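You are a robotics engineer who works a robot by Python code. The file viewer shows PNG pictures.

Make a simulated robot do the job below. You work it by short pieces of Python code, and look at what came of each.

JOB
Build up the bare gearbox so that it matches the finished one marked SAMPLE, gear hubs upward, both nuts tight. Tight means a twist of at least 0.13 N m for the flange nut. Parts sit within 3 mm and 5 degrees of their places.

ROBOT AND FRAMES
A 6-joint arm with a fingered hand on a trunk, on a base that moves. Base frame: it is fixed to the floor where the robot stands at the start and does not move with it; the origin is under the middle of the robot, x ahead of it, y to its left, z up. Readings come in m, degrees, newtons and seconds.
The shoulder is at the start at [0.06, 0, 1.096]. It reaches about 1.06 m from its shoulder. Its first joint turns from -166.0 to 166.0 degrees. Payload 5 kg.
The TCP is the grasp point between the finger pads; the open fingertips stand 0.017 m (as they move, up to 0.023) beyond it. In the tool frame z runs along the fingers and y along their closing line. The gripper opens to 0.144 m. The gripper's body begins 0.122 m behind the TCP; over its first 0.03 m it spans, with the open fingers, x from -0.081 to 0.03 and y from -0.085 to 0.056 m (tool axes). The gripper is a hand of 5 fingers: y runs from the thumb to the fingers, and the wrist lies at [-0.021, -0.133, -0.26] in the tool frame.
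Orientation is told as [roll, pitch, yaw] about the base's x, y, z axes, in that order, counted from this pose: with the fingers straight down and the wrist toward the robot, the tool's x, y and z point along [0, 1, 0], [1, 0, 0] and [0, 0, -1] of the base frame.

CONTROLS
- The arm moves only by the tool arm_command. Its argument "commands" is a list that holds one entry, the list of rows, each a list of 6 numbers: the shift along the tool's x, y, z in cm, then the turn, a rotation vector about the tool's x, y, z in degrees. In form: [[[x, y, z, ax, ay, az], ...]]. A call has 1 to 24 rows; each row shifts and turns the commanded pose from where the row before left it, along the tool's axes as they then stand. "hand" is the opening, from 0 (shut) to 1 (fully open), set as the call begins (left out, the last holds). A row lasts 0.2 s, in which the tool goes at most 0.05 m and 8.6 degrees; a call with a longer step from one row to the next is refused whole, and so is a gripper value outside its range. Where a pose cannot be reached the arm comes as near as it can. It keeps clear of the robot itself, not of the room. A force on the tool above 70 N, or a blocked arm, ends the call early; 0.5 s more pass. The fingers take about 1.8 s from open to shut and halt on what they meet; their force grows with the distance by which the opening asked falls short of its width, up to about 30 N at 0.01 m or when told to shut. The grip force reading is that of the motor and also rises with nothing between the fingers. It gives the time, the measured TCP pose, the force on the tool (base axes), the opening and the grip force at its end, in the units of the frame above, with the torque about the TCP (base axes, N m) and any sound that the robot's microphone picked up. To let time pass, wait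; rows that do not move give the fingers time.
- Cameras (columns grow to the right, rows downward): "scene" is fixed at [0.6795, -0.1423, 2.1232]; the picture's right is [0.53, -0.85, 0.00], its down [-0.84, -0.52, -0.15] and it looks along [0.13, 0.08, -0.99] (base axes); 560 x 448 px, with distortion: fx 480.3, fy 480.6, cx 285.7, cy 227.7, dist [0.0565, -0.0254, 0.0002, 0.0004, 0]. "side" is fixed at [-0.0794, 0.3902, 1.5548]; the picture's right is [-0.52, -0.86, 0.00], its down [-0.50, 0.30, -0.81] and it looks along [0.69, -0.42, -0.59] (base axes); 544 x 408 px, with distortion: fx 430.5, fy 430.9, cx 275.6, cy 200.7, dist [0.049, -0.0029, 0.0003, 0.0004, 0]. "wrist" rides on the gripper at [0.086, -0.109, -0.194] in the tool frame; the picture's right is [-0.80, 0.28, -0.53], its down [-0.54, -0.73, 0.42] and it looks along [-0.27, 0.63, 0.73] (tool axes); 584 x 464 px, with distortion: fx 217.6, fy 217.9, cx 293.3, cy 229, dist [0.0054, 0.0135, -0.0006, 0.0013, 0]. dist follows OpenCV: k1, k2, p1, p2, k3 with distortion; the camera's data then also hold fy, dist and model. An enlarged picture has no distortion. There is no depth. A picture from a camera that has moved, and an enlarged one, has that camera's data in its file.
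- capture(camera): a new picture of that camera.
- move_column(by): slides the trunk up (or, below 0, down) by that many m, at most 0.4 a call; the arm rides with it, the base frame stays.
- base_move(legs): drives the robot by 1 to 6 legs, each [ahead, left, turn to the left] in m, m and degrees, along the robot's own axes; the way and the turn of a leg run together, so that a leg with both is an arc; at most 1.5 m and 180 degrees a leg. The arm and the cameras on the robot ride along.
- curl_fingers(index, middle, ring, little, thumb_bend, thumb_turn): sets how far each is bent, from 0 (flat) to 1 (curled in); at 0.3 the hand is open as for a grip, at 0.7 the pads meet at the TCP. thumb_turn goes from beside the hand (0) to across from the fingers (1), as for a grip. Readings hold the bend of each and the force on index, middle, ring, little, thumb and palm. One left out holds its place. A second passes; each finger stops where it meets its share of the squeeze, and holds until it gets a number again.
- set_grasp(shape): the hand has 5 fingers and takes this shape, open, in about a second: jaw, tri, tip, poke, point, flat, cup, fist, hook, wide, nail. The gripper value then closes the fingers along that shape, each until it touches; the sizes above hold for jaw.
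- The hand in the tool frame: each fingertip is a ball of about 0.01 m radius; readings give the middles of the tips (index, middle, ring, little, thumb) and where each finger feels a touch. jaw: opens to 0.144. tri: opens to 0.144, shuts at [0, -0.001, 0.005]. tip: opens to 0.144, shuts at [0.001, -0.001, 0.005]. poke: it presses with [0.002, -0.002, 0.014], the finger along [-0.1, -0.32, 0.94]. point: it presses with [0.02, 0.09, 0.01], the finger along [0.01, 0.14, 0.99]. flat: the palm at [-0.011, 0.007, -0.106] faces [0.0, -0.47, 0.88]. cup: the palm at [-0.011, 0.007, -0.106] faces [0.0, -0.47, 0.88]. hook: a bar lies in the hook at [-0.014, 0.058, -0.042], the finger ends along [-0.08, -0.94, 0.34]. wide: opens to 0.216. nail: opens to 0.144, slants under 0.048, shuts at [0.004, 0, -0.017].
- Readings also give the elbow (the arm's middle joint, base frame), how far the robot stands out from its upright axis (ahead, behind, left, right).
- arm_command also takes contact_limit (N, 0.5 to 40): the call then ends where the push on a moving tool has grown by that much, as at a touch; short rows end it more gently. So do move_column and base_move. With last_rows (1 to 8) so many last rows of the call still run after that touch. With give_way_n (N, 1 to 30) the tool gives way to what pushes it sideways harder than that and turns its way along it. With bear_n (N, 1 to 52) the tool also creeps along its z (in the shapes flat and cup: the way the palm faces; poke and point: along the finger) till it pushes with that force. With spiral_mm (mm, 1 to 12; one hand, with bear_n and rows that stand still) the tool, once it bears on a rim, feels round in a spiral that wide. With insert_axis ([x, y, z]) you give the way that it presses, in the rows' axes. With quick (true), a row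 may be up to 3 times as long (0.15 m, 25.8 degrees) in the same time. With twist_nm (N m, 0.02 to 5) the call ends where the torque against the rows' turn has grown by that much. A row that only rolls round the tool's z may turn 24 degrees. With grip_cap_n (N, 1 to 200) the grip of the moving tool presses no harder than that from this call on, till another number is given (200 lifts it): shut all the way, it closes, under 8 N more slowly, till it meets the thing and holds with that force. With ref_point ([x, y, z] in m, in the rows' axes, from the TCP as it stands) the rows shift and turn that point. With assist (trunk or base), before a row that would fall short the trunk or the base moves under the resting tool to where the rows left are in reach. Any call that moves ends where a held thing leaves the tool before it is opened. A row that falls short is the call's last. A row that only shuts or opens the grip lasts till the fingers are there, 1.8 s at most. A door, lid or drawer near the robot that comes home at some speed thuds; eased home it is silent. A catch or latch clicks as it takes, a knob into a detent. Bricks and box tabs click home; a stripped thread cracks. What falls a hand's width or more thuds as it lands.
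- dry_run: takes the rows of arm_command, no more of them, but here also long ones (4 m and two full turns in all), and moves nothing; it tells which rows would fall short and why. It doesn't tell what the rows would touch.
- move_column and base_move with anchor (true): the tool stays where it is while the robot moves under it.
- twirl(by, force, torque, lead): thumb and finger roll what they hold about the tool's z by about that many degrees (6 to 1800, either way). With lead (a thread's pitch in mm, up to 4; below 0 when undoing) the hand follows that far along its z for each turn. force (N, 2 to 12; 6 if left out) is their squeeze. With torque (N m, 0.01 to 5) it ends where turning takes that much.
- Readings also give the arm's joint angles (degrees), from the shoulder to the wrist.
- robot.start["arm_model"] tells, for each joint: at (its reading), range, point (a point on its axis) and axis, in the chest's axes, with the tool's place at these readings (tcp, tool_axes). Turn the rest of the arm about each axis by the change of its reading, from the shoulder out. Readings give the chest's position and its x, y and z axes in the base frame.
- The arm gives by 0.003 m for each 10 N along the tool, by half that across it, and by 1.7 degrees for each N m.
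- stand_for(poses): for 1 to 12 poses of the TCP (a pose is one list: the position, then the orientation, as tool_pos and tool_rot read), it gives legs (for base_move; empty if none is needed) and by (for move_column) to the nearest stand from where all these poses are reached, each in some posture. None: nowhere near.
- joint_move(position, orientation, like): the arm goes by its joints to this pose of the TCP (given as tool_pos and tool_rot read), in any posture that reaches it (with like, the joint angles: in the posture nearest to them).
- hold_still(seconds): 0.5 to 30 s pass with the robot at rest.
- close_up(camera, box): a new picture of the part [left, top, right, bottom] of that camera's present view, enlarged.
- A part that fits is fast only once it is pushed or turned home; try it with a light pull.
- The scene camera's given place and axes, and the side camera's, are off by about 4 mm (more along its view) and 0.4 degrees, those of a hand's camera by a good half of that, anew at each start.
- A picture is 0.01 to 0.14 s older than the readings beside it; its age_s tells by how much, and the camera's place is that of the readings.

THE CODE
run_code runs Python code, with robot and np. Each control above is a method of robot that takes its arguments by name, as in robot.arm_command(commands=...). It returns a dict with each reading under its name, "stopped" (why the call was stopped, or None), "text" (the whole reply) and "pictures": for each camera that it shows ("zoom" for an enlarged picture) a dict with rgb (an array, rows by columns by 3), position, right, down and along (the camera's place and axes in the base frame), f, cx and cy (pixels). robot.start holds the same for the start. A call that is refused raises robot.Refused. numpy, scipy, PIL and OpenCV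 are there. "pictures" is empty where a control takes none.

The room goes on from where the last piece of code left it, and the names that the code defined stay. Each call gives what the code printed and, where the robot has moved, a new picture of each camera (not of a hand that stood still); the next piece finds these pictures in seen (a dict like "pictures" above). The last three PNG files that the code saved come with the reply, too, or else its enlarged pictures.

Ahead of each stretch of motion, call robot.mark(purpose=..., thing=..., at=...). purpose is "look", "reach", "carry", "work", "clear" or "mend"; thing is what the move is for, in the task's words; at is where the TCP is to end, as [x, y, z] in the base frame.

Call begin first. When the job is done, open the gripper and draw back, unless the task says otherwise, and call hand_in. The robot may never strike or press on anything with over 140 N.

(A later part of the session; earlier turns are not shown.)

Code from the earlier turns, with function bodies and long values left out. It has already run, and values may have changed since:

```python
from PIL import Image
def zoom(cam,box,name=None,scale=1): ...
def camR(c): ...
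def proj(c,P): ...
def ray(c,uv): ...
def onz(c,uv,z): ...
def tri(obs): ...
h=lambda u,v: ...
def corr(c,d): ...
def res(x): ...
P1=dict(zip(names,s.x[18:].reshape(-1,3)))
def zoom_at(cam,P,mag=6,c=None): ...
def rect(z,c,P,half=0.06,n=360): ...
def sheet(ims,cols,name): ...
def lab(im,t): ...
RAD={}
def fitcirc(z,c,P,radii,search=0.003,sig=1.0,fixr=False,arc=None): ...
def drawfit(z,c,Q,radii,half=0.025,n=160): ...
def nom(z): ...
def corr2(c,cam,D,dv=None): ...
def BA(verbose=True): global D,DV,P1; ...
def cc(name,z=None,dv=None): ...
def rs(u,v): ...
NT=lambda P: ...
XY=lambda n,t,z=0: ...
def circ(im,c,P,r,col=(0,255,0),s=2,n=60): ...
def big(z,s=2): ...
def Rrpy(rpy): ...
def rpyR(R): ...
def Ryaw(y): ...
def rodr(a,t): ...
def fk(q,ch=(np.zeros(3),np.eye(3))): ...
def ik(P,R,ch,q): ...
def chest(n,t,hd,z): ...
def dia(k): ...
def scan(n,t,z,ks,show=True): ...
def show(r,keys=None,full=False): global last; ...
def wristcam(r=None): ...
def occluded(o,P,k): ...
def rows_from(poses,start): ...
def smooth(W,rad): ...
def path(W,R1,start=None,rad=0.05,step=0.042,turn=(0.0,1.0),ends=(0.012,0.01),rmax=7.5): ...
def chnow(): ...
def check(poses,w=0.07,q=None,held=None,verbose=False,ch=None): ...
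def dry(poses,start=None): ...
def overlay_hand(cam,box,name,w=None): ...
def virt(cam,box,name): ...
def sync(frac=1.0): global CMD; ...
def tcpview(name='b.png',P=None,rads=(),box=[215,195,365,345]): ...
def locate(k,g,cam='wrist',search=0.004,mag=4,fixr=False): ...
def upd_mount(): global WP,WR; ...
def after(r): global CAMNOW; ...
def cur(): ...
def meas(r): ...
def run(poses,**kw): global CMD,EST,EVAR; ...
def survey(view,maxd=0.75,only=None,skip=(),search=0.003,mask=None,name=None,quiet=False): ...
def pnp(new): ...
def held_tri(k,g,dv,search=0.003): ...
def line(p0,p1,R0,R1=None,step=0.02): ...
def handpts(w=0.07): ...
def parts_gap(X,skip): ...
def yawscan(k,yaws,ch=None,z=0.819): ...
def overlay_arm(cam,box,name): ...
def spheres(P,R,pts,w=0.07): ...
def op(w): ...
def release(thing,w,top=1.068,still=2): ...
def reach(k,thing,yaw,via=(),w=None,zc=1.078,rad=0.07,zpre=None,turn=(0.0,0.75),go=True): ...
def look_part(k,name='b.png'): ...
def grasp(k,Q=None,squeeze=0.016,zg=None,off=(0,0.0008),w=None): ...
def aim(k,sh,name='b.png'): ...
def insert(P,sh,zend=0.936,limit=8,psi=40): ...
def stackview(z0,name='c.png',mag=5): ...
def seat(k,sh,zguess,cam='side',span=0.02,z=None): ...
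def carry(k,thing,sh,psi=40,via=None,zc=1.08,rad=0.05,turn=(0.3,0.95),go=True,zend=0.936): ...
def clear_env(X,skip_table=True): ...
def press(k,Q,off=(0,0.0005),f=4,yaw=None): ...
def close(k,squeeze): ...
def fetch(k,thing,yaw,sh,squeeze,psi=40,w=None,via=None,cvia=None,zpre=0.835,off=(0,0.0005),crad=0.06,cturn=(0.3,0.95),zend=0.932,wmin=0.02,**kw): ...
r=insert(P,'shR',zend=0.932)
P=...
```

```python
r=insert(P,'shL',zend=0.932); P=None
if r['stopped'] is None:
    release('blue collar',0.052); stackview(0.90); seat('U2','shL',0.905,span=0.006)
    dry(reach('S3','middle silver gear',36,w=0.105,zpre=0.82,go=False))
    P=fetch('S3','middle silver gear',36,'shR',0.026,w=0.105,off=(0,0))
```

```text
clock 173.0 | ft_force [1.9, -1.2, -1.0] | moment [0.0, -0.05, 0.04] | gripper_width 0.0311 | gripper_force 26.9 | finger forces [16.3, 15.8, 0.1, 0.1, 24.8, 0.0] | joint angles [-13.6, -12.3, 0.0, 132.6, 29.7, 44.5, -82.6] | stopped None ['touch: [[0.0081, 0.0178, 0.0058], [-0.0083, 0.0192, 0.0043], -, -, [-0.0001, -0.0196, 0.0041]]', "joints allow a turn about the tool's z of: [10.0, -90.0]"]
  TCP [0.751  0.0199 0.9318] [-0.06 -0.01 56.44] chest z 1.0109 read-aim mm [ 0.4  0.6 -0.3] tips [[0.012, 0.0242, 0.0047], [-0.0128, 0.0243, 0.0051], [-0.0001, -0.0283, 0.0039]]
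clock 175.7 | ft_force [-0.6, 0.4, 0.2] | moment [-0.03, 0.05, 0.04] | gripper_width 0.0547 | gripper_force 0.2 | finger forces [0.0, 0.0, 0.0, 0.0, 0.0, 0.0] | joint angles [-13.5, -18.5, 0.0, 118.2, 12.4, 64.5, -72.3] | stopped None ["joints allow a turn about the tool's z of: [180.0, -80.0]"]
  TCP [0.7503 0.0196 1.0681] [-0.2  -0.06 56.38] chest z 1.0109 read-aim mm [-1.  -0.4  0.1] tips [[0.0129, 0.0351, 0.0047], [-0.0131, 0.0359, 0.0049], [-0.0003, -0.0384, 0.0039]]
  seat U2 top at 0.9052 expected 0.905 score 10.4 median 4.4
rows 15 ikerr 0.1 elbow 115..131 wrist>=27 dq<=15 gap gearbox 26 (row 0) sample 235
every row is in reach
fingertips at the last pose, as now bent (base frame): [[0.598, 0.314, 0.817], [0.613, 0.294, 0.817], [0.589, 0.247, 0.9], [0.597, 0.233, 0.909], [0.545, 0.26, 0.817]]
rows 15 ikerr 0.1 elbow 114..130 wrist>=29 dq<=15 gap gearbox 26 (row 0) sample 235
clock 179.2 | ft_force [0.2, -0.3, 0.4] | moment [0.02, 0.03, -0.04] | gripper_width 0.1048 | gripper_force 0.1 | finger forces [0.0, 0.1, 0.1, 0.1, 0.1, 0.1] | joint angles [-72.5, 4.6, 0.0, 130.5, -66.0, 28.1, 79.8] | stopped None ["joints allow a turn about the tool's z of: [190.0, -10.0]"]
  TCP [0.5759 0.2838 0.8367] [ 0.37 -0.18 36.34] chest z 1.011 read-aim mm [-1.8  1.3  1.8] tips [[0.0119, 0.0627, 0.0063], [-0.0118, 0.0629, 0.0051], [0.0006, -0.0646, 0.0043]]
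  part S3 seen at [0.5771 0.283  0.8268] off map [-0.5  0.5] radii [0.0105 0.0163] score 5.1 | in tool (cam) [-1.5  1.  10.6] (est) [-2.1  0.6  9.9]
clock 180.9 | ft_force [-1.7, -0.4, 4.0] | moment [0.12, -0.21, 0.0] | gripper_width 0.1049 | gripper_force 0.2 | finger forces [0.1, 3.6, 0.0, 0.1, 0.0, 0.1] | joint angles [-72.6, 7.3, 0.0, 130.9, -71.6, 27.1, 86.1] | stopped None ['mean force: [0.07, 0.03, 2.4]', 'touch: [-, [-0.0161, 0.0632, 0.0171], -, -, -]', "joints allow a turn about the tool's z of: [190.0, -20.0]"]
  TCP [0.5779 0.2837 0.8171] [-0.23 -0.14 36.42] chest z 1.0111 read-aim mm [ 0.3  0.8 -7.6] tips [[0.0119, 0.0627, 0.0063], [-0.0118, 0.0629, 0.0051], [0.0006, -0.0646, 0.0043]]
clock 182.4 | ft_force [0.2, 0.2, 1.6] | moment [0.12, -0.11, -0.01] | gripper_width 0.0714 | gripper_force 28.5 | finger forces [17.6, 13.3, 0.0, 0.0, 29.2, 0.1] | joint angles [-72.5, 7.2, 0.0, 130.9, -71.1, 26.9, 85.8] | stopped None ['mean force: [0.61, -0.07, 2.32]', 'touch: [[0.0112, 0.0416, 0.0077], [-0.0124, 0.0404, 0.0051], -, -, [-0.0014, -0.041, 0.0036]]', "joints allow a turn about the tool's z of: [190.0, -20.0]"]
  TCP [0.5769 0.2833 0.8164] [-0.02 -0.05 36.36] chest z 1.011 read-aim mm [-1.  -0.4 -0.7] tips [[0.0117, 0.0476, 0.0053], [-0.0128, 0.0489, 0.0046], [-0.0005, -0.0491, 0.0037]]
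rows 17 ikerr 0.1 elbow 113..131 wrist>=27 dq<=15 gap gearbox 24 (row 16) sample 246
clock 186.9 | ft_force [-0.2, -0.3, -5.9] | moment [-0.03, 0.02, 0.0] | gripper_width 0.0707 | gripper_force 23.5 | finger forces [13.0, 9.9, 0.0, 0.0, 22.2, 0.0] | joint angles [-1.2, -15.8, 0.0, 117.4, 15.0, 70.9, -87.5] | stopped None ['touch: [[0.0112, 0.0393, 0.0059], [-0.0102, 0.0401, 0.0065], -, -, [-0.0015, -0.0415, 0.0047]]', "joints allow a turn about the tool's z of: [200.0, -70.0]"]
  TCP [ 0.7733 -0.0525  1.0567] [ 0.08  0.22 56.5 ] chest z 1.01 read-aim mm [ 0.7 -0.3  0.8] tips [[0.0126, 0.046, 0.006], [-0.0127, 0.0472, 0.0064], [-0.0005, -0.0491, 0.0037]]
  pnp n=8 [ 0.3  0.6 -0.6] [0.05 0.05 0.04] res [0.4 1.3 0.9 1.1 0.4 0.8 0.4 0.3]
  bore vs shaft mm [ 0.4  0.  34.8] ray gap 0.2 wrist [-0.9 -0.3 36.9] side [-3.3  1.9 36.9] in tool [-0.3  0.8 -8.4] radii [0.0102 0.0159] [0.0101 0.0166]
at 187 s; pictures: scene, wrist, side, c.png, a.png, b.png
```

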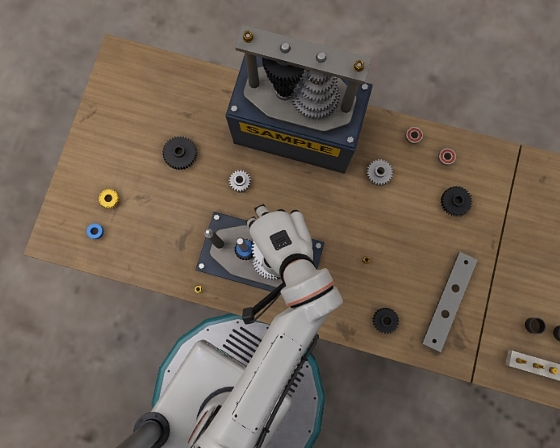

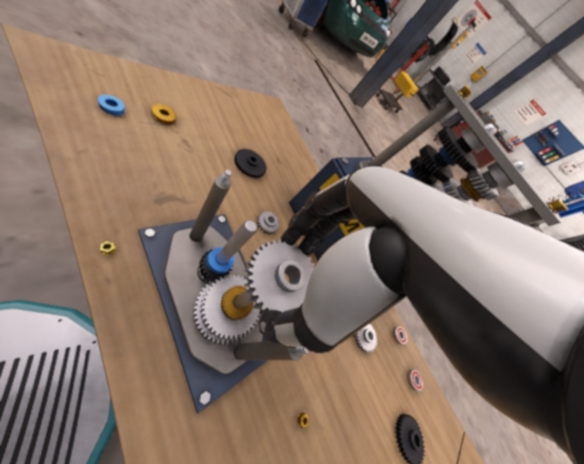

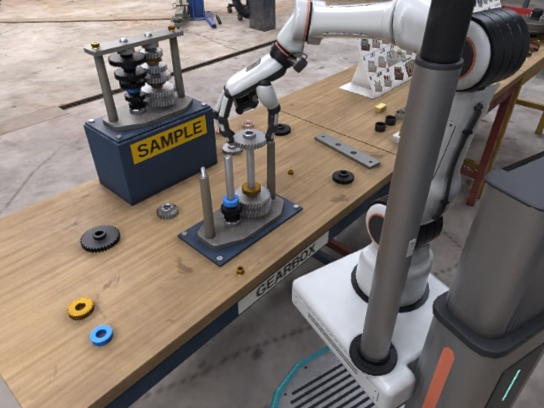

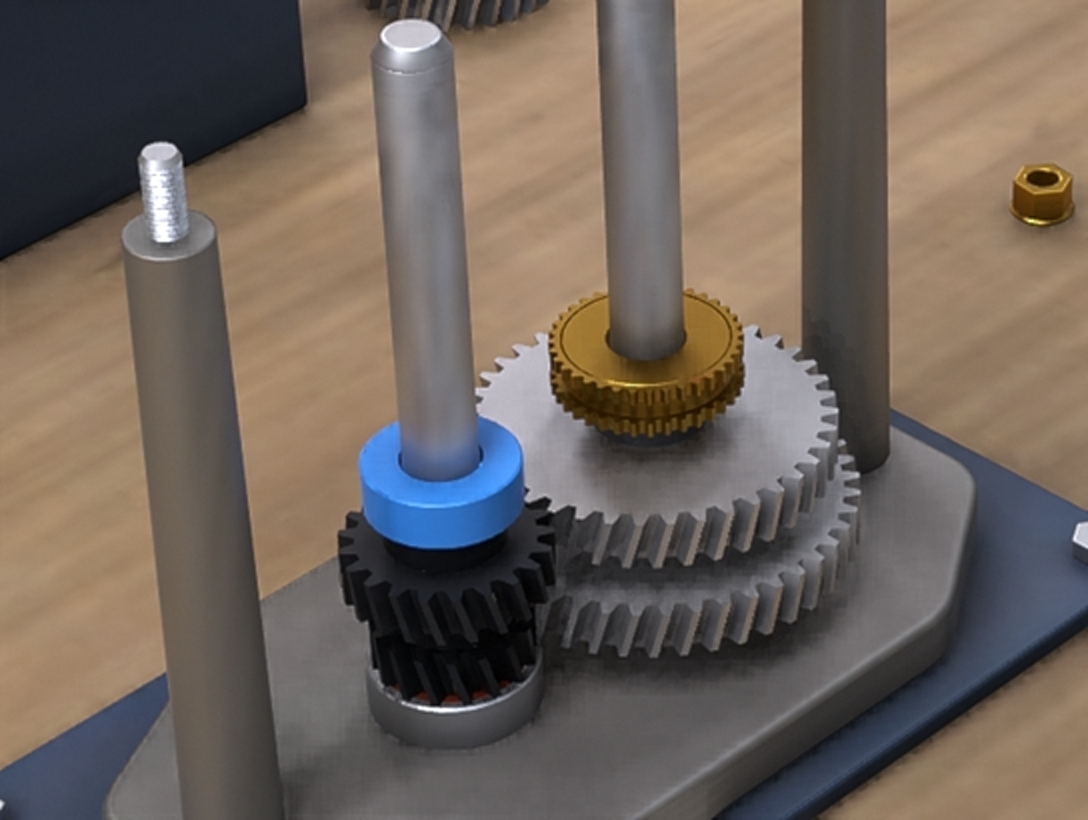

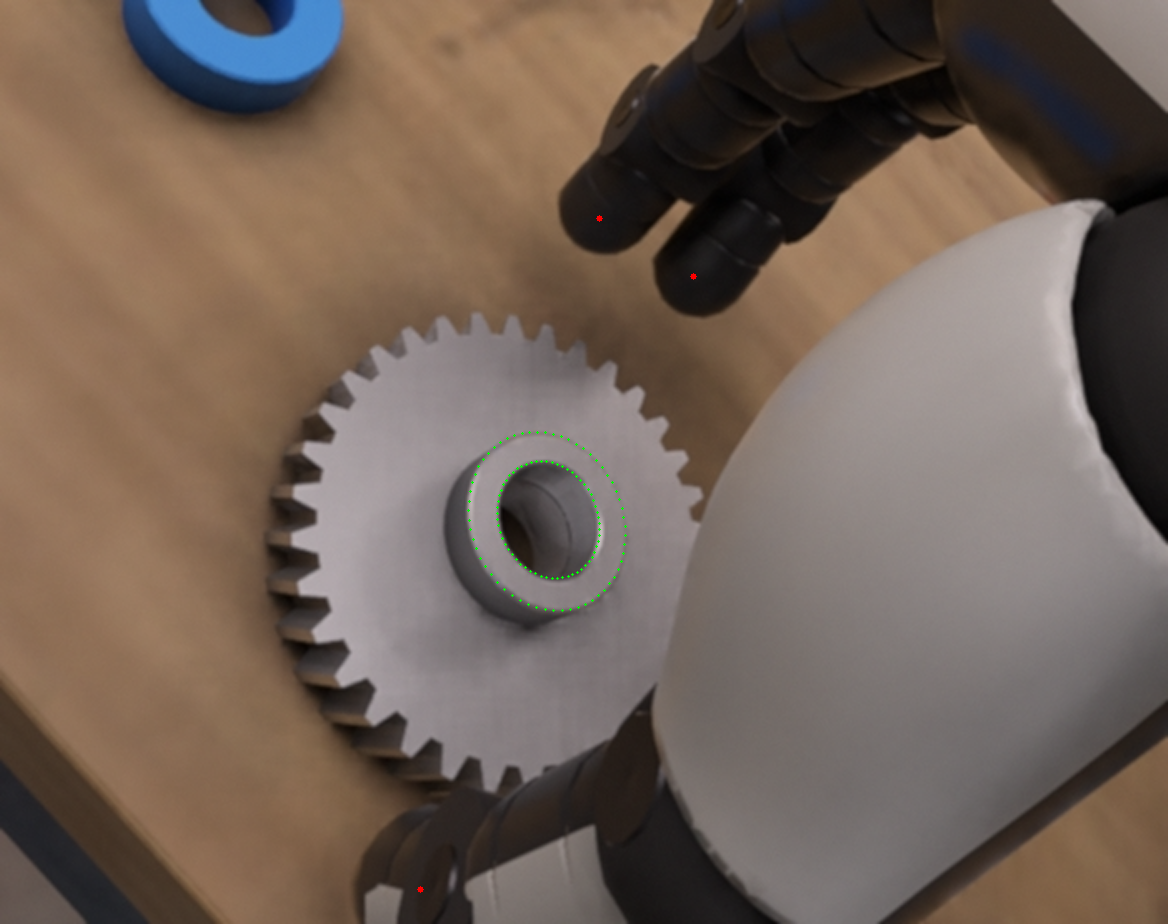

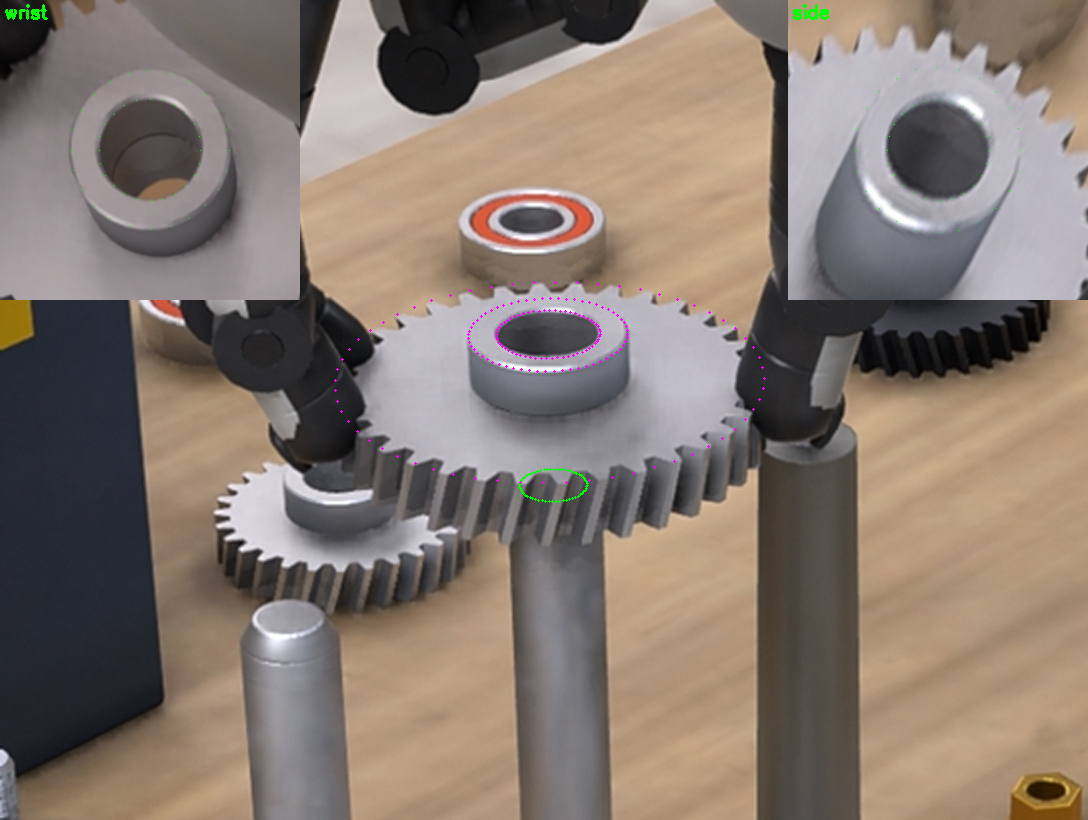

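```python
r=insert(P,'shR',zend=0.929); P=None
if r['stopped'] is None:
    release('middle silver gear',0.096); stackview(0.91); seat('S3','shR',0.930,span=0.006)
    yawscan('K3',[20,35,50])
    dry(reach('K3','middle black gear',35,w=0.086,zpre=0.82,go=False))
    P=fetch('K3','middle black gear',35,'shL',0.026,w=0.086,psi=35)
```

```text
clock 192.7 | ft_force [-2.3, 1.9, -5.3] | moment [0.01, 0.01, 0.02] | gripper_width 0.0714 | gripper_force 25.3 | finger forces [14.1, 11.4, 0.1, 0.0, 25.2, 0.1] | joint angles [-1.1, -10.0, 0.0, 131.0, 30.5, 52.6, -97.6] | stopped None ['touch: [[0.0107, 0.0391, 0.0059], [-0.0111, 0.0401, 0.0058], -, -, [-0.0008, -0.0408, 0.005]]', "joints allow a turn about the tool's z of: [20.0, -80.0]"]
  TCP [ 0.7724 -0.052   0.9285] [-0.09 -0.04 56.44] chest z 1.01 read-aim mm [-0.7  0.8 -0.8] tips [[0.0126, 0.046, 0.006], [-0.0127, 0.0472, 0.0064], [-0.0005, -0.0491, 0.0037]]
clock 195.4 | ft_force [0.4, -0.6, 0.5] | moment [-0.01, 0.01, 0.01] | gripper_width 0.099 | gripper_force 0.0 | finger forces [0.0, 0.0, 0.1, 0.0, 0.1, 0.0] | joint angles [-0.8, -16.4, 0.0, 116.6, 14.5, 72.1, -87.6] | stopped None ["joints allow a turn about the tool's z of: [190.0, -70.0]"]
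  TCP [ 0.7728 -0.0538  1.0675] [-0.22 -0.09 56.41] chest z 1.01 read-aim mm [ 0.6 -2.6 -0.7] tips [[0.0125, 0.0584, 0.006], [-0.012, 0.0595, 0.006], [0.0001, -0.0611, 0.0035]]
  seat S3 top at 0.9302 expected 0.93 score 8.4 median 6.0
K3 az -26 
   yaw   20: elbow 125 w  45 q5   45 q7 -118 gearbox 215 sample 339 parts  92
   yaw   35: elbow 119 w  57 q5   35 q7 -128 gearbox 199 sample 332 parts  87
   yaw   50: elbow 112 w  68 q5   26 q7 -139 gearbox 185 sample 327 parts  79
rows 16 ikerr 0.0 elbow 102..119 wrist>=58 dq<=6 gap gearbox 25 (row 0) sample 237
every row is in reach
fingertips at the last pose, as now bent (base frame): [[0.837, -0.348, 0.813], [0.851, -0.368, 0.813], [0.808, -0.428, 0.898], [0.816, -0.442, 0.907], [0.746, -0.428, 0.816]]
rows 15 ikerr 0.0 elbow 102..119 wrist>=59 dq<=7 gap gearbox 25 (row 0) sample 237
clock 199.5 | ft_force [-0.6, 0.0, 0.5] | moment [-0.02, -0.01, 0.0] | gripper_width 0.0884 | gripper_force 0.0 | finger forces [0.0, 0.1, 0.0, 0.0, 0.1, 0.0] | joint angles [42.5, 13.7, 0.0, 119.0, 33.9, 58.9, -126.9] | stopped None ["joints allow a turn about the tool's z of: [50.0, -60.0]"]
  TCP [ 0.7963 -0.3921  0.8348] [ 0.24  0.06 34.98] chest z 1.0108 read-aim mm [ 0.3  1.5 -0.2] tips [[0.0133, 0.0536, 0.006], [-0.0117, 0.0533, 0.0059], [0.0005, -0.055, 0.0039]]
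  part K3 seen at [ 0.7966 -0.3934  0.8268] off map [0.6 0.2] radii [0.0103 0.0162] score 4.6 | in tool (cam) [-1.2 -1.3  8.1] (est) [-1.1 -1.   8.1]
clock 201.2 | ft_force [0.1, 0.4, 5.0] | moment [-0.01, -0.05, 0.05] | gripper_width 0.0881 | gripper_force 0.1 | finger forces [0.5, 1.5, 0.0, 0.0, 1.4, 0.0] | joint angles [42.7, 15.4, 0.0, 119.8, 36.5, 56.7, -129.5] | stopped None ['mean force: [0.13, 0.0, 1.5]', 'touch: [[0.0195, 0.0574, 0.0168], [-0.0165, 0.0531, 0.0171], -, -, [0.0049, -0.0609, 0.0171]]', "joints allow a turn about the tool's z of: [50.0, -60.0]"]
  TCP [ 0.7954 -0.3941  0.8171] [-0.3  -0.06 34.97] chest z 1.0108 read-aim mm [-0.2 -0.1 -7.6] tips [[0.0133, 0.0536, 0.006], [-0.0133, 0.0539, 0.005], [0.0005, -0.055, 0.0039]]
clock 202.3 | ft_force [0.6, 0.5, 3.2] | moment [-0.01, 0.12, 0.01] | gripper_width 0.0559 | gripper_force 29.9 | finger forces [8.5, 7.3, 0.0, 0.1, 16.7, 0.1] | joint angles [42.6, 15.5, 0.0, 119.7, 36.2, 56.8, -129.1] | stopped None ['mean force: [-0.17, -0.43, 4.53]', 'touch: [[0.0112, 0.0317, 0.0088], [-0.0097, 0.0286, 0.0053], -, -, [0.0022, -0.0346, 0.0066]]', "joints allow a turn about the tool's z of: [50.0, -60.0]"]
  TCP [ 0.796  -0.3936  0.8175] [-0.19  0.01 34.94] chest z 1.0108 read-aim mm [0.6 0.5 0.4] tips [[0.0119, 0.0365, 0.0049], [-0.0131, 0.0361, 0.0047], [0.0001, -0.0412, 0.0037]]
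rows 17 ikerr 0.1 elbow 103..120 wrist>=57 dq<=7 gap gearbox 24 (row 16) sample 246
clock 207.4 | ft_force [-1.1, 0.3, -3.0] | moment [-0.02, -0.05, 0.0] | gripper_width 0.0515 | gripper_force 22.6 | finger forces [10.7, 11.2, 0.0, 0.0, 20.3, 0.0] | joint angles [-14.6, -19.8, 0.0, 121.2, 11.9, 59.5, -65.4] | stopped None ['touch: [[0.0093, 0.0277, 0.0062], [-0.0102, 0.0279, 0.0067], -, -, [0.0005, -0.0338, 0.0042]]', "joints allow a turn about the tool's z of: [190.0, -90.0]"]
  TCP [0.7498 0.0186 1.054 ] [ 0.06 -0.17 51.65] chest z 1.0113 read-aim mm [-1.5 -1.  -2.1] tips [[0.0129, 0.0349, 0.006], [-0.0122, 0.0347, 0.0055], [0.0001, -0.0412, 0.0037]]
  pnp n=6 [-0.1 -0.9  0.3] [-0.08 -0.03  0.01] res [0.4 0.3 0.4 0.3 0.4 0.3]
  bore vs shaft mm [-2.9 -2.5 32.3] ray gap 0.23 wrist [-3.5 -2.7 32.9] side [-3.8 -2.  32.9] in tool [-0.7 -1.3 -8.6] radii [0.0103 0.0161] [0.0101 0.0158]
at 207 s; pictures: scene, wrist, side, c.png, a.png, b.png
```

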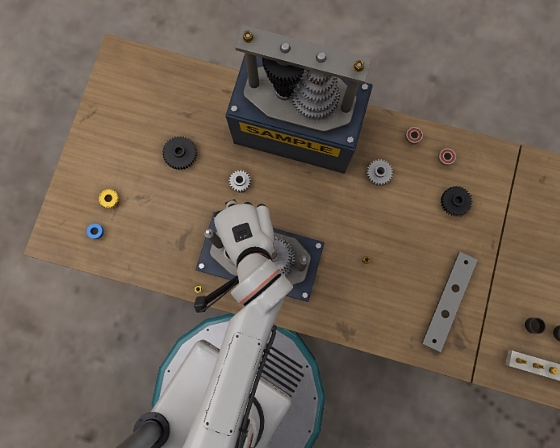

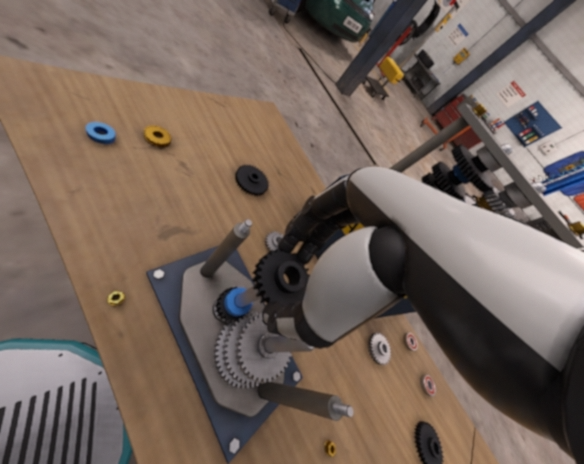

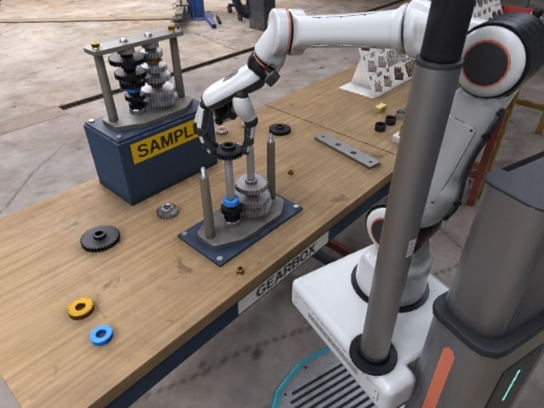

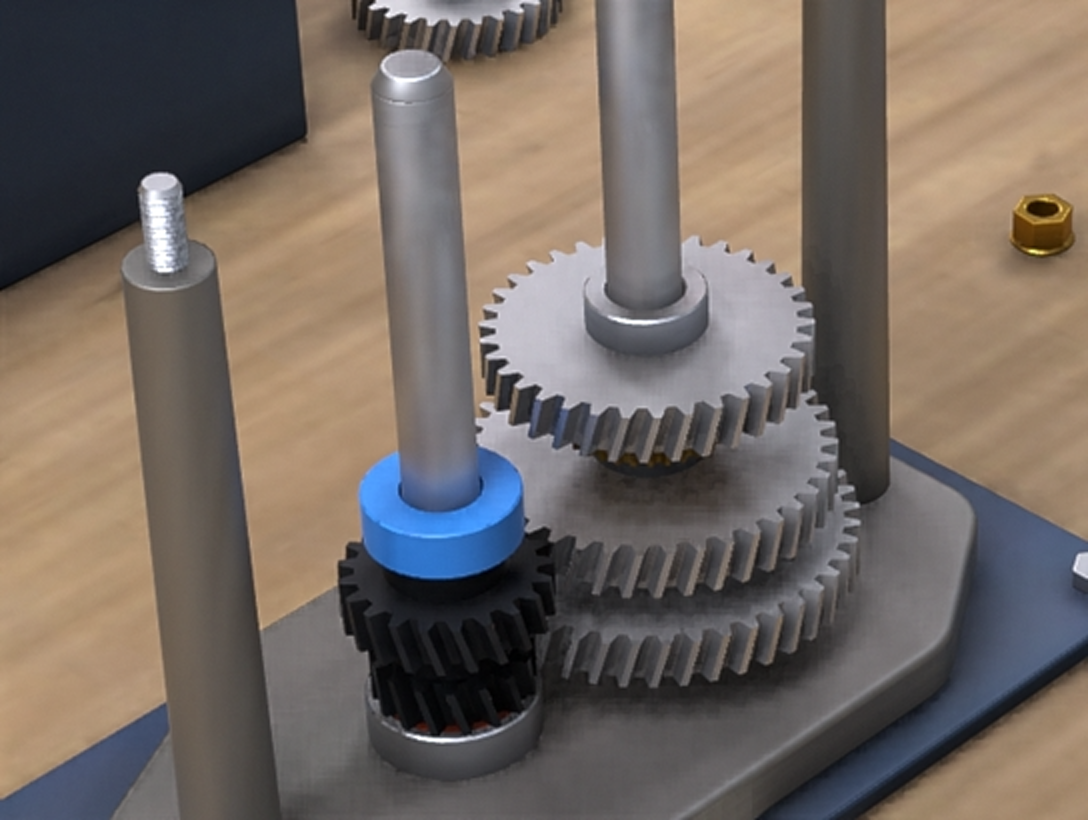

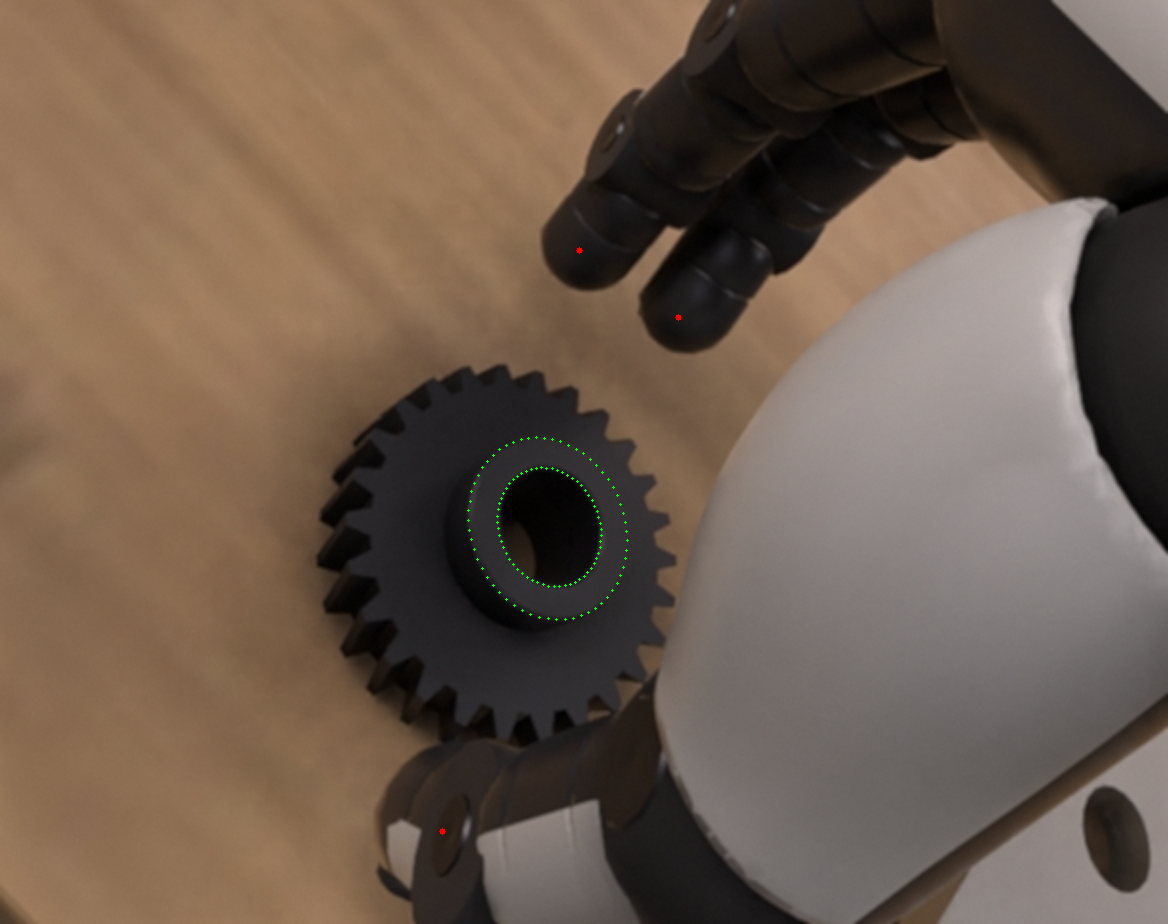

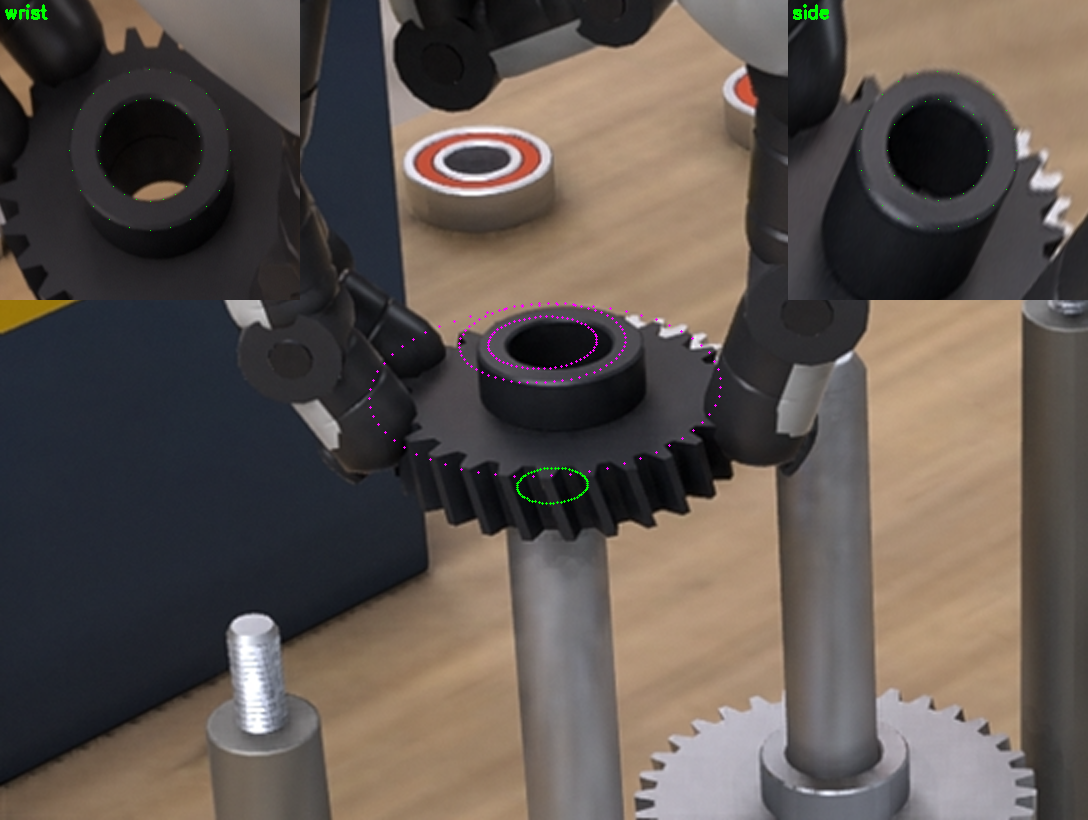

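```python
r=insert(P,'shL',zend=0.930,psi=35); P=None
if r['stopped'] is None:
    release('middle black gear',0.077); stackview(0.92); seat('K3','shL',0.930,span=0.006)
    yawscan('S2',[15,22,30,38,45]); yawscan('K4',[0,10,20,30])
    via=[XY(0.80,0.28,1.085),XY(0.98,0.49,1.06),np.r_[P1['S2'][:2],0.95]]
    ps=reach('S2','fourth silver gear',25,w=0.09,zpre=0.82,go=False,via=via); dry(ps)
```

```text
clock 213.2 | ft_force [-0.7, 1.5, -2.6] | moment [-0.04, 0.0, 0.0] | gripper_width 0.0516 | gripper_force 23.7 | finger forces [11.2, 13.6, 0.1, 0.1, 22.4, 0.0] | joint angles [-14.8, -13.4, 0.0, 133.6, 28.5, 40.6, -74.8] | stopped None ['touch: [[0.0096, 0.028, 0.0055], [-0.011, 0.0279, 0.005], -, -, [-0.0003, -0.0328, 0.004]]', "joints allow a turn about the tool's z of: [10.0, -90.0]"]
  TCP [0.7529 0.0209 0.931 ] [-0.05  0.01 51.62] chest z 1.0113 read-aim mm [ 0.3 -0.4  1.5] tips [[0.0128, 0.0348, 0.0058], [-0.0127, 0.0344, 0.005], [0.0001, -0.0412, 0.0037]]
clock 216.1 | ft_force [0.2, 0.7, -0.2] | moment [-0.03, 0.01, -0.03] | gripper_width 0.0786 | gripper_force 0.1 | finger forces [0.1, 0.0, 0.0, 0.1, 0.0, 0.0] | joint angles [-15.0, -19.3, 0.0, 118.7, 10.0, 61.6, -64.2] | stopped None ["joints allow a turn about the tool's z of: [170.0, -90.0]"]
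  TCP [0.7527 0.0206 1.0685] [-0.09  0.14 51.6 ] chest z 1.0113 read-aim mm [-0.3 -0.4  0.7] tips [[0.0128, 0.0489, 0.006], [-0.0126, 0.049, 0.0061], [-0.0003, -0.0513, 0.0041]]
  seat K3 top at 0.9304 expected 0.93 score 7.3 median 4.9
S2 az 1 
   yaw   15: elbow  74 w  32 q5   16 q7  -45 gearbox 107 sample  56 parts  53
   yaw   22: elbow  72 w  37 q5   21 q7  -58 gearbox 107 sample  56 parts  58
   yaw   30: elbow  68 w  44 q5   23 q7  -71 gearbox 107 sample  49 parts  64
   yaw   38: elbow  63 w  52 q5   23 q7  -81 gearbox 107 sample  40 parts  71
   yaw   45: elbow  58 w  59 q5   22 q7  -89 gearbox 106 sample  33 parts  72
K4 az -15 
   yaw    0: elbow  50 w  44 q5    7 q7  -41 gearbox 160 sample 193 parts  47
   yaw   10: elbow  44 w  52 q5   12 q7  -57 gearbox 162 sample 216 parts  39
   yaw   20: elbow  33 w  63 q5   12 q7  -71 gearbox 153 sample 240 parts  33
   yaw   30: out of reach
rows 17 ikerr 0.0 elbow 65..116 wrist>=40 dq<=7 gap gearbox 26 (row 1) sample 45
every row is in reach
fingertips at the last pose, as now bent (base frame): [[1.179, -0.139, 0.813], [1.19, -0.162, 0.813], [1.146, -0.208, 0.897], [1.152, -0.224, 0.907], [1.094, -0.193, 0.815]]
at 216 s; pictures: scene, wrist, side, c.png
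```

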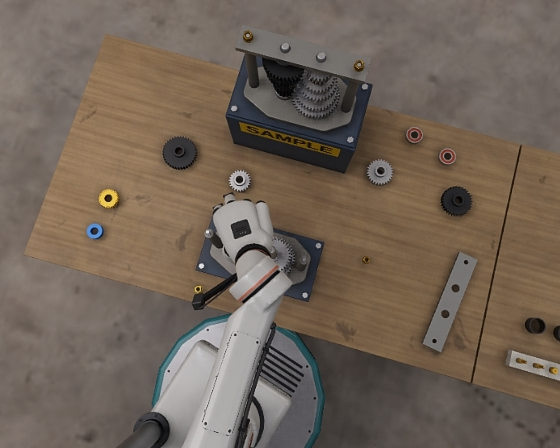

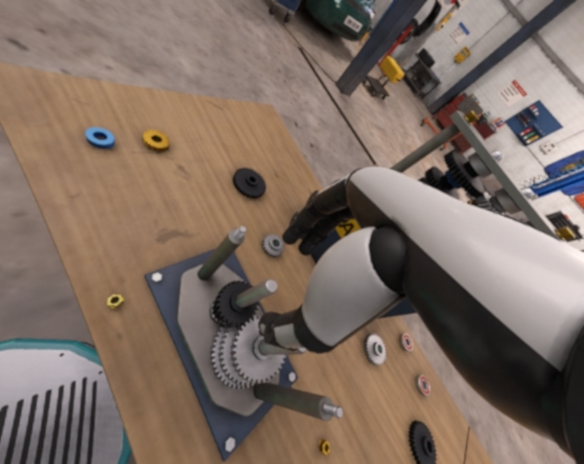

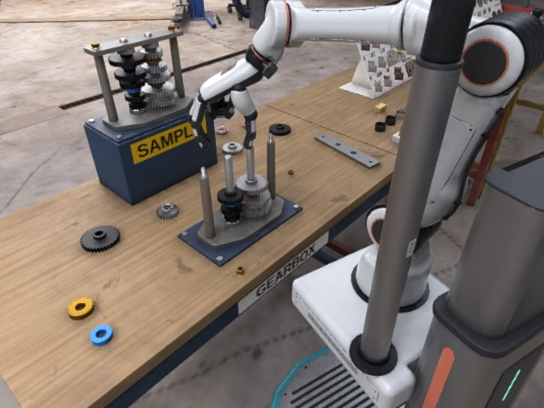

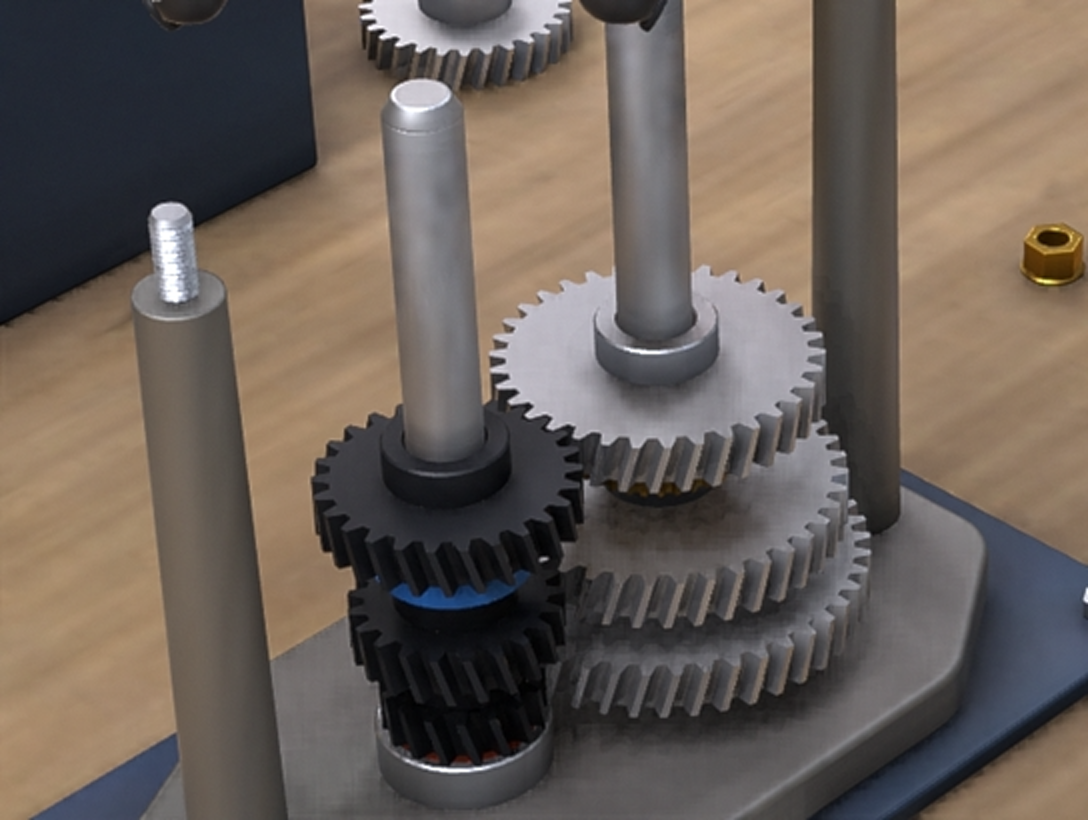

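```python
P=fetch('S2','fourth silver gear',25,'shR',0.026,w=0.09,via=via,cvia=[np.r_[P1['S2'][:2],0.93],XY(0.93,0.46,1.07)],zend=0.947)
```

```text
rows 17 ikerr 0.0 elbow 65..116 wrist>=42 dq<=7 gap gearbox 26 (row 1) sample 44
clock 220.4 | ft_force [0.2, -0.7, -0.1] | moment [0.0, 0.03, 0.02] | gripper_width 0.0904 | gripper_force 0.0 | finger forces [0.1, 0.0, 0.0, 0.1, 0.1, 0.1] | joint angles [5.7, 44.6, 0.0, 70.6, 20.4, 41.9, -62.3] | stopped None ["joints allow a turn about the tool's z of: [20.0, -40.0]"]
  TCP [ 1.1405 -0.1721  0.834 ] [-0.01  0.18 24.98] chest z 1.0103 read-aim mm [-0.1  0.6 -1. ] tips [[0.0129, 0.0547, 0.0069], [-0.0112, 0.056, 0.0059], [0.0, -0.0571, 0.0036]]
  part S2 seen at [ 1.1432 -0.1743  0.8268] off map [ 2.6 -1.6] radii [0.0106 0.0164] score 5.0 | in tool (cam) [-2.2  1.4  8.1] (est) [-0.6 -0.1  7.3]
PART NOT WHERE EXPECTED
at 220 s; pictures: scene, wrist, side, a.png
```

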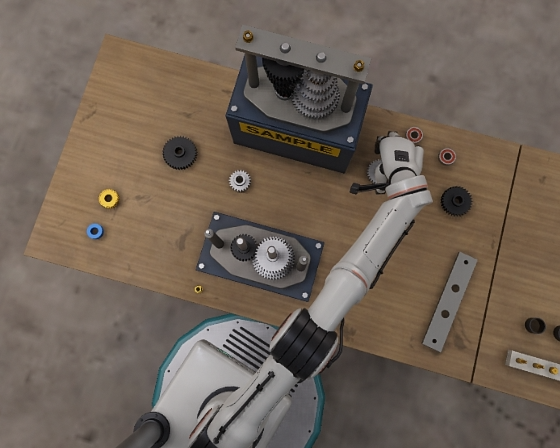

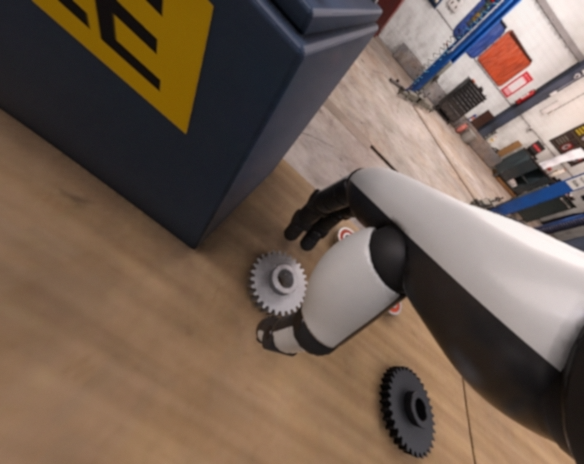

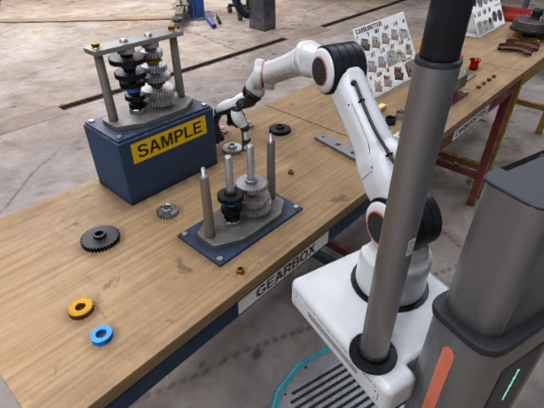

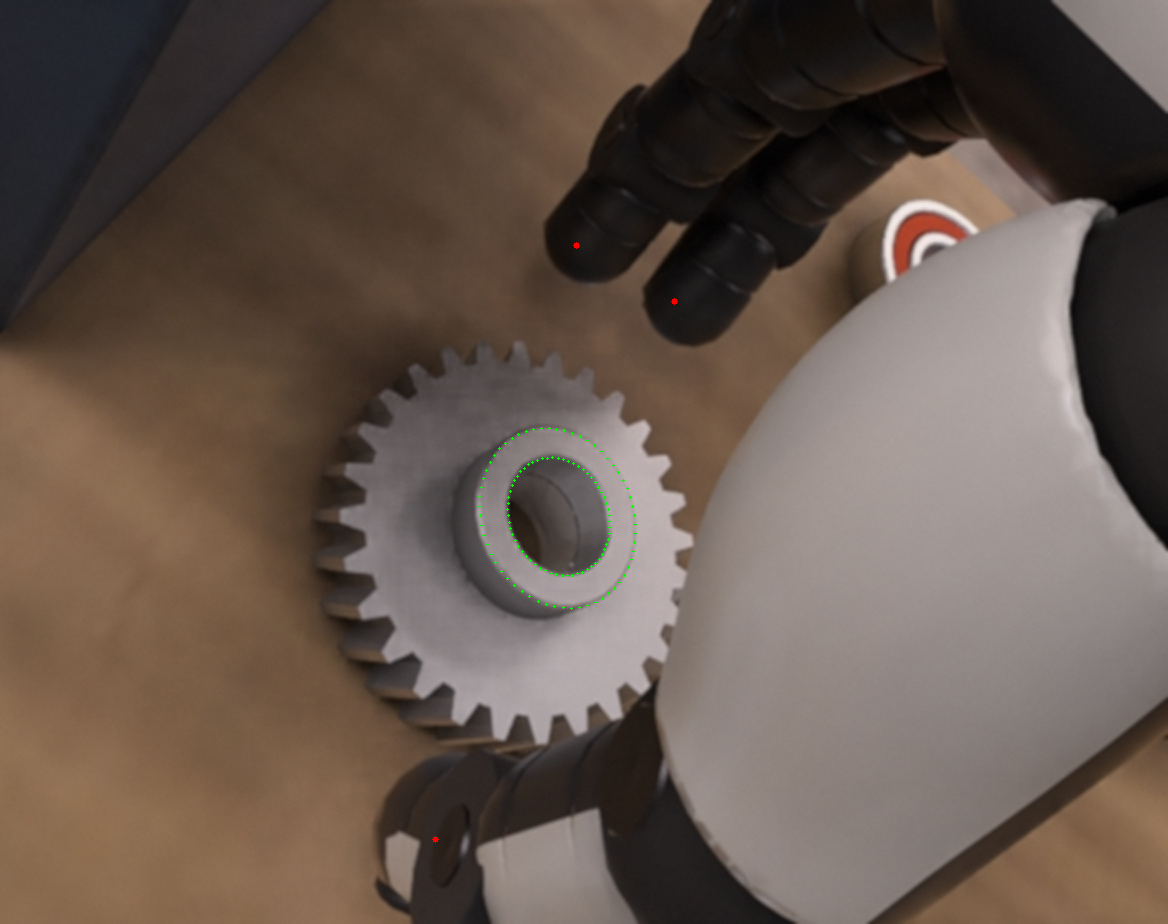

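```python
def take(k,thing,sh,squeeze,psi=40,cvia=None,off=(0,0.0005),crad=0.06,cturn=(0.3,0.95),zend=0.932,wmin=0.02):
    Q=look_part(k,'a.png')
    Qs,rr,sc,_,_,_=locate(k,P1[k],search=0.004)
    if np.linalg.norm(Q-P1[k])>0.0042 or np.abs(np.array(rr)-RAD[k]).max()>0.0009 or sc<2.0*len(rr):
        print('PART NOT WHERE EXPECTED'); return None
    r=press(k,Q,off=off)
    if r['stopped'] or cur()[0][2]>0.8192: print('NOT ON THE BENCH'); return None
    r=close(k,squeeze)
    if r['gripper_force']<10 or r['gripper_width']<dia(k)-wmin or np.linalg.norm(r['moment'])>0.2: print('GRIP DOUBTFUL'); return None
    r=carry(k,thing,sh,psi=psi,via=cvia,rad=crad,turn=cturn,zend=zend)
    if r['stopped']: return None
    return aim(k,sh)[0]
def fetch(k,thing,yaw,sh,squeeze,w=None,via=None,zpre=0.835,rrad=0.07,**kw):
    r=reach(k,thing,yaw,w=w,via=via or (),zpre=zpre,rad=rrad)
    if r['stopped']: return None
    return take(k,thing,sh,squeeze,**kw)
P=take('S2','fourth silver gear','shR',0.026,cvia=[np.r_[P1['S2'][:2],0.93],XY(0.93,0.46,1.07)],zend=0.947)
```

```text
part S2 seen at [ 1.1432 -0.1743  0.8268] off map [ 2.5 -1.6] radii [0.0106 0.0164] score 5.0 | in tool (cam) [-2.3  1.4  8.1] (est) [-0.6 -0.1  7.3]
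clock 222.2 | ft_force [0.0, 1.0, 5.5] | moment [-0.04, 0.06, 0.01] | gripper_width 0.0905 | gripper_force 0.2 | finger forces [0.0, 2.4, 0.0, 0.0, 3.1, 0.0] | joint angles [5.8, 45.8, 0.0, 71.4, 23.3, 39.7, -64.3] | stopped None ['mean force: [-0.25, 0.38, 2.31]', 'touch: [-, [-0.0184, 0.0551, 0.0162], -, -, [0.0045, -0.0638, 0.0156]]', "joints allow a turn about the tool's z of: [10.0, -40.0]"]
  TCP [ 1.1424 -0.1725  0.8169] [ 0.01 -0.42 25.04] chest z 1.0104 read-aim mm [ 1.1  0.8 -7.8] tips [[0.0129, 0.0547, 0.0069], [-0.0124, 0.0557, 0.0057], [0.0, -0.0571, 0.0036]]
clock 223.3 | ft_force [-1.5, -0.6, 2.2] | moment [-0.05, 0.22, -0.01] | gripper_width 0.0601 | gripper_force 30.4 | finger forces [10.1, 8.3, 0.1, 0.1, 21.9, 0.0] | joint angles [5.8, 45.8, 0.0, 71.2, 22.8, 40.1, -63.9] | stopped None ['mean force: [-0.6, 0.05, 3.72]', 'touch: [[0.0114, 0.0311, 0.0058], [-0.009, 0.0322, 0.0048], -, -, [0.0005, -0.0379, 0.0064]]', "joints allow a turn about the tool's z of: [10.0, -40.0]"]
  TCP [ 1.1416 -0.1728  0.8171] [ 0.12 -0.05 25.02] chest z 1.0103 read-aim mm [-0.8 -0.4  0.2] tips [[0.0123, 0.0367, 0.0059], [-0.0126, 0.0391, 0.0045], [-0.0001, -0.0437, 0.0043]]
GRIP DOUBTFUL
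at 223 s; pictures: scene, wrist, side, a.png
```

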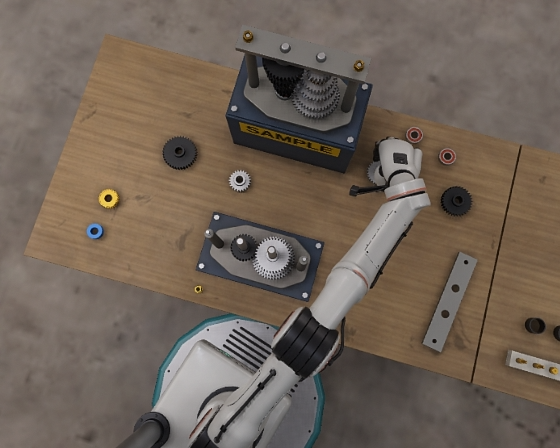

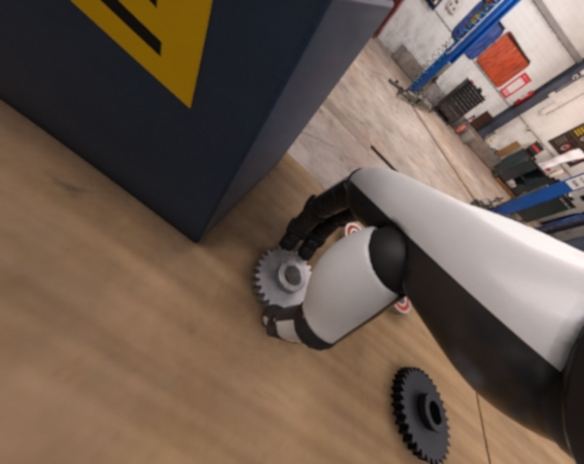

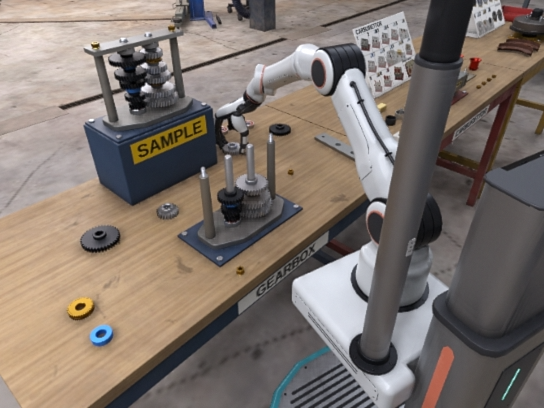

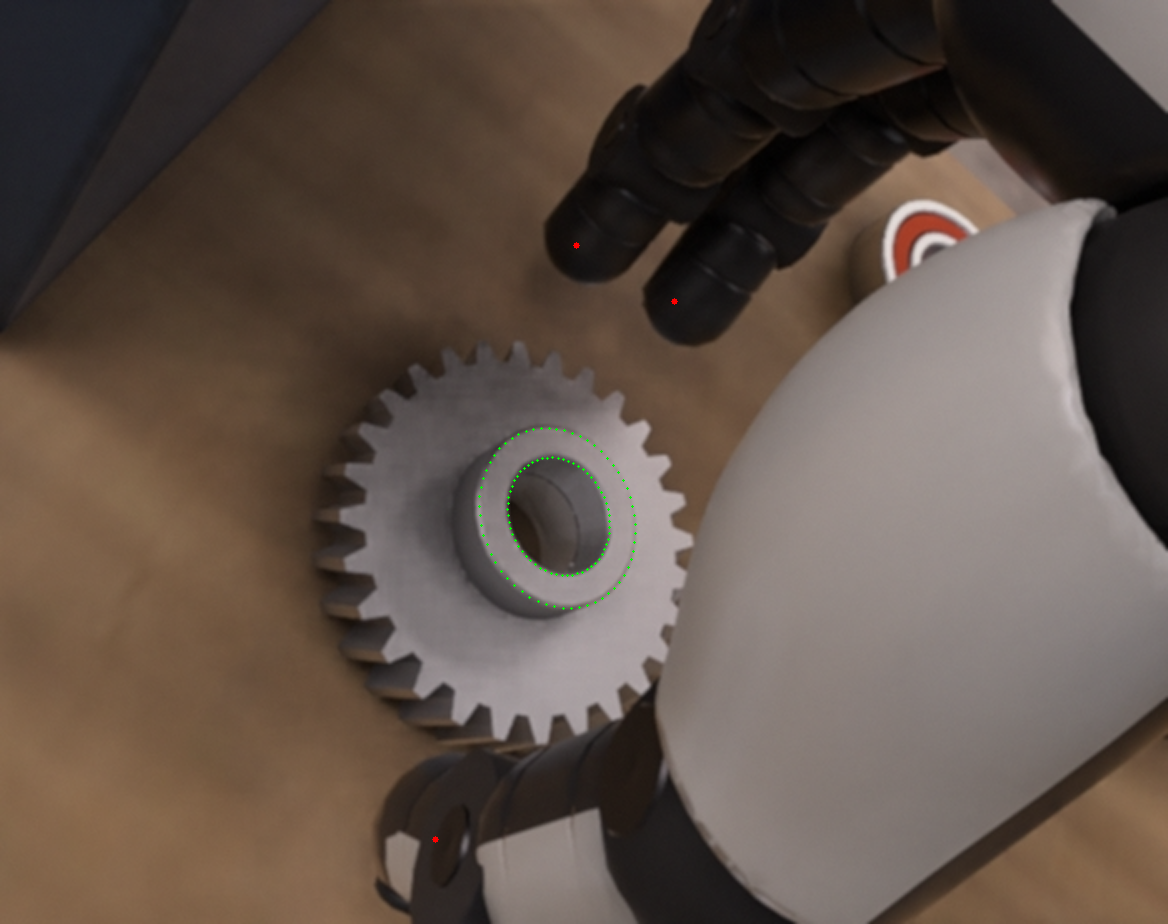

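```python
z=zoom_at('side',P1['S2']); Image.fromarray(big(z)).save('c.png'); tcpview(box=[230,210,350,350]);
```

```text
at 223 s; pictures: c.png, b.png
```

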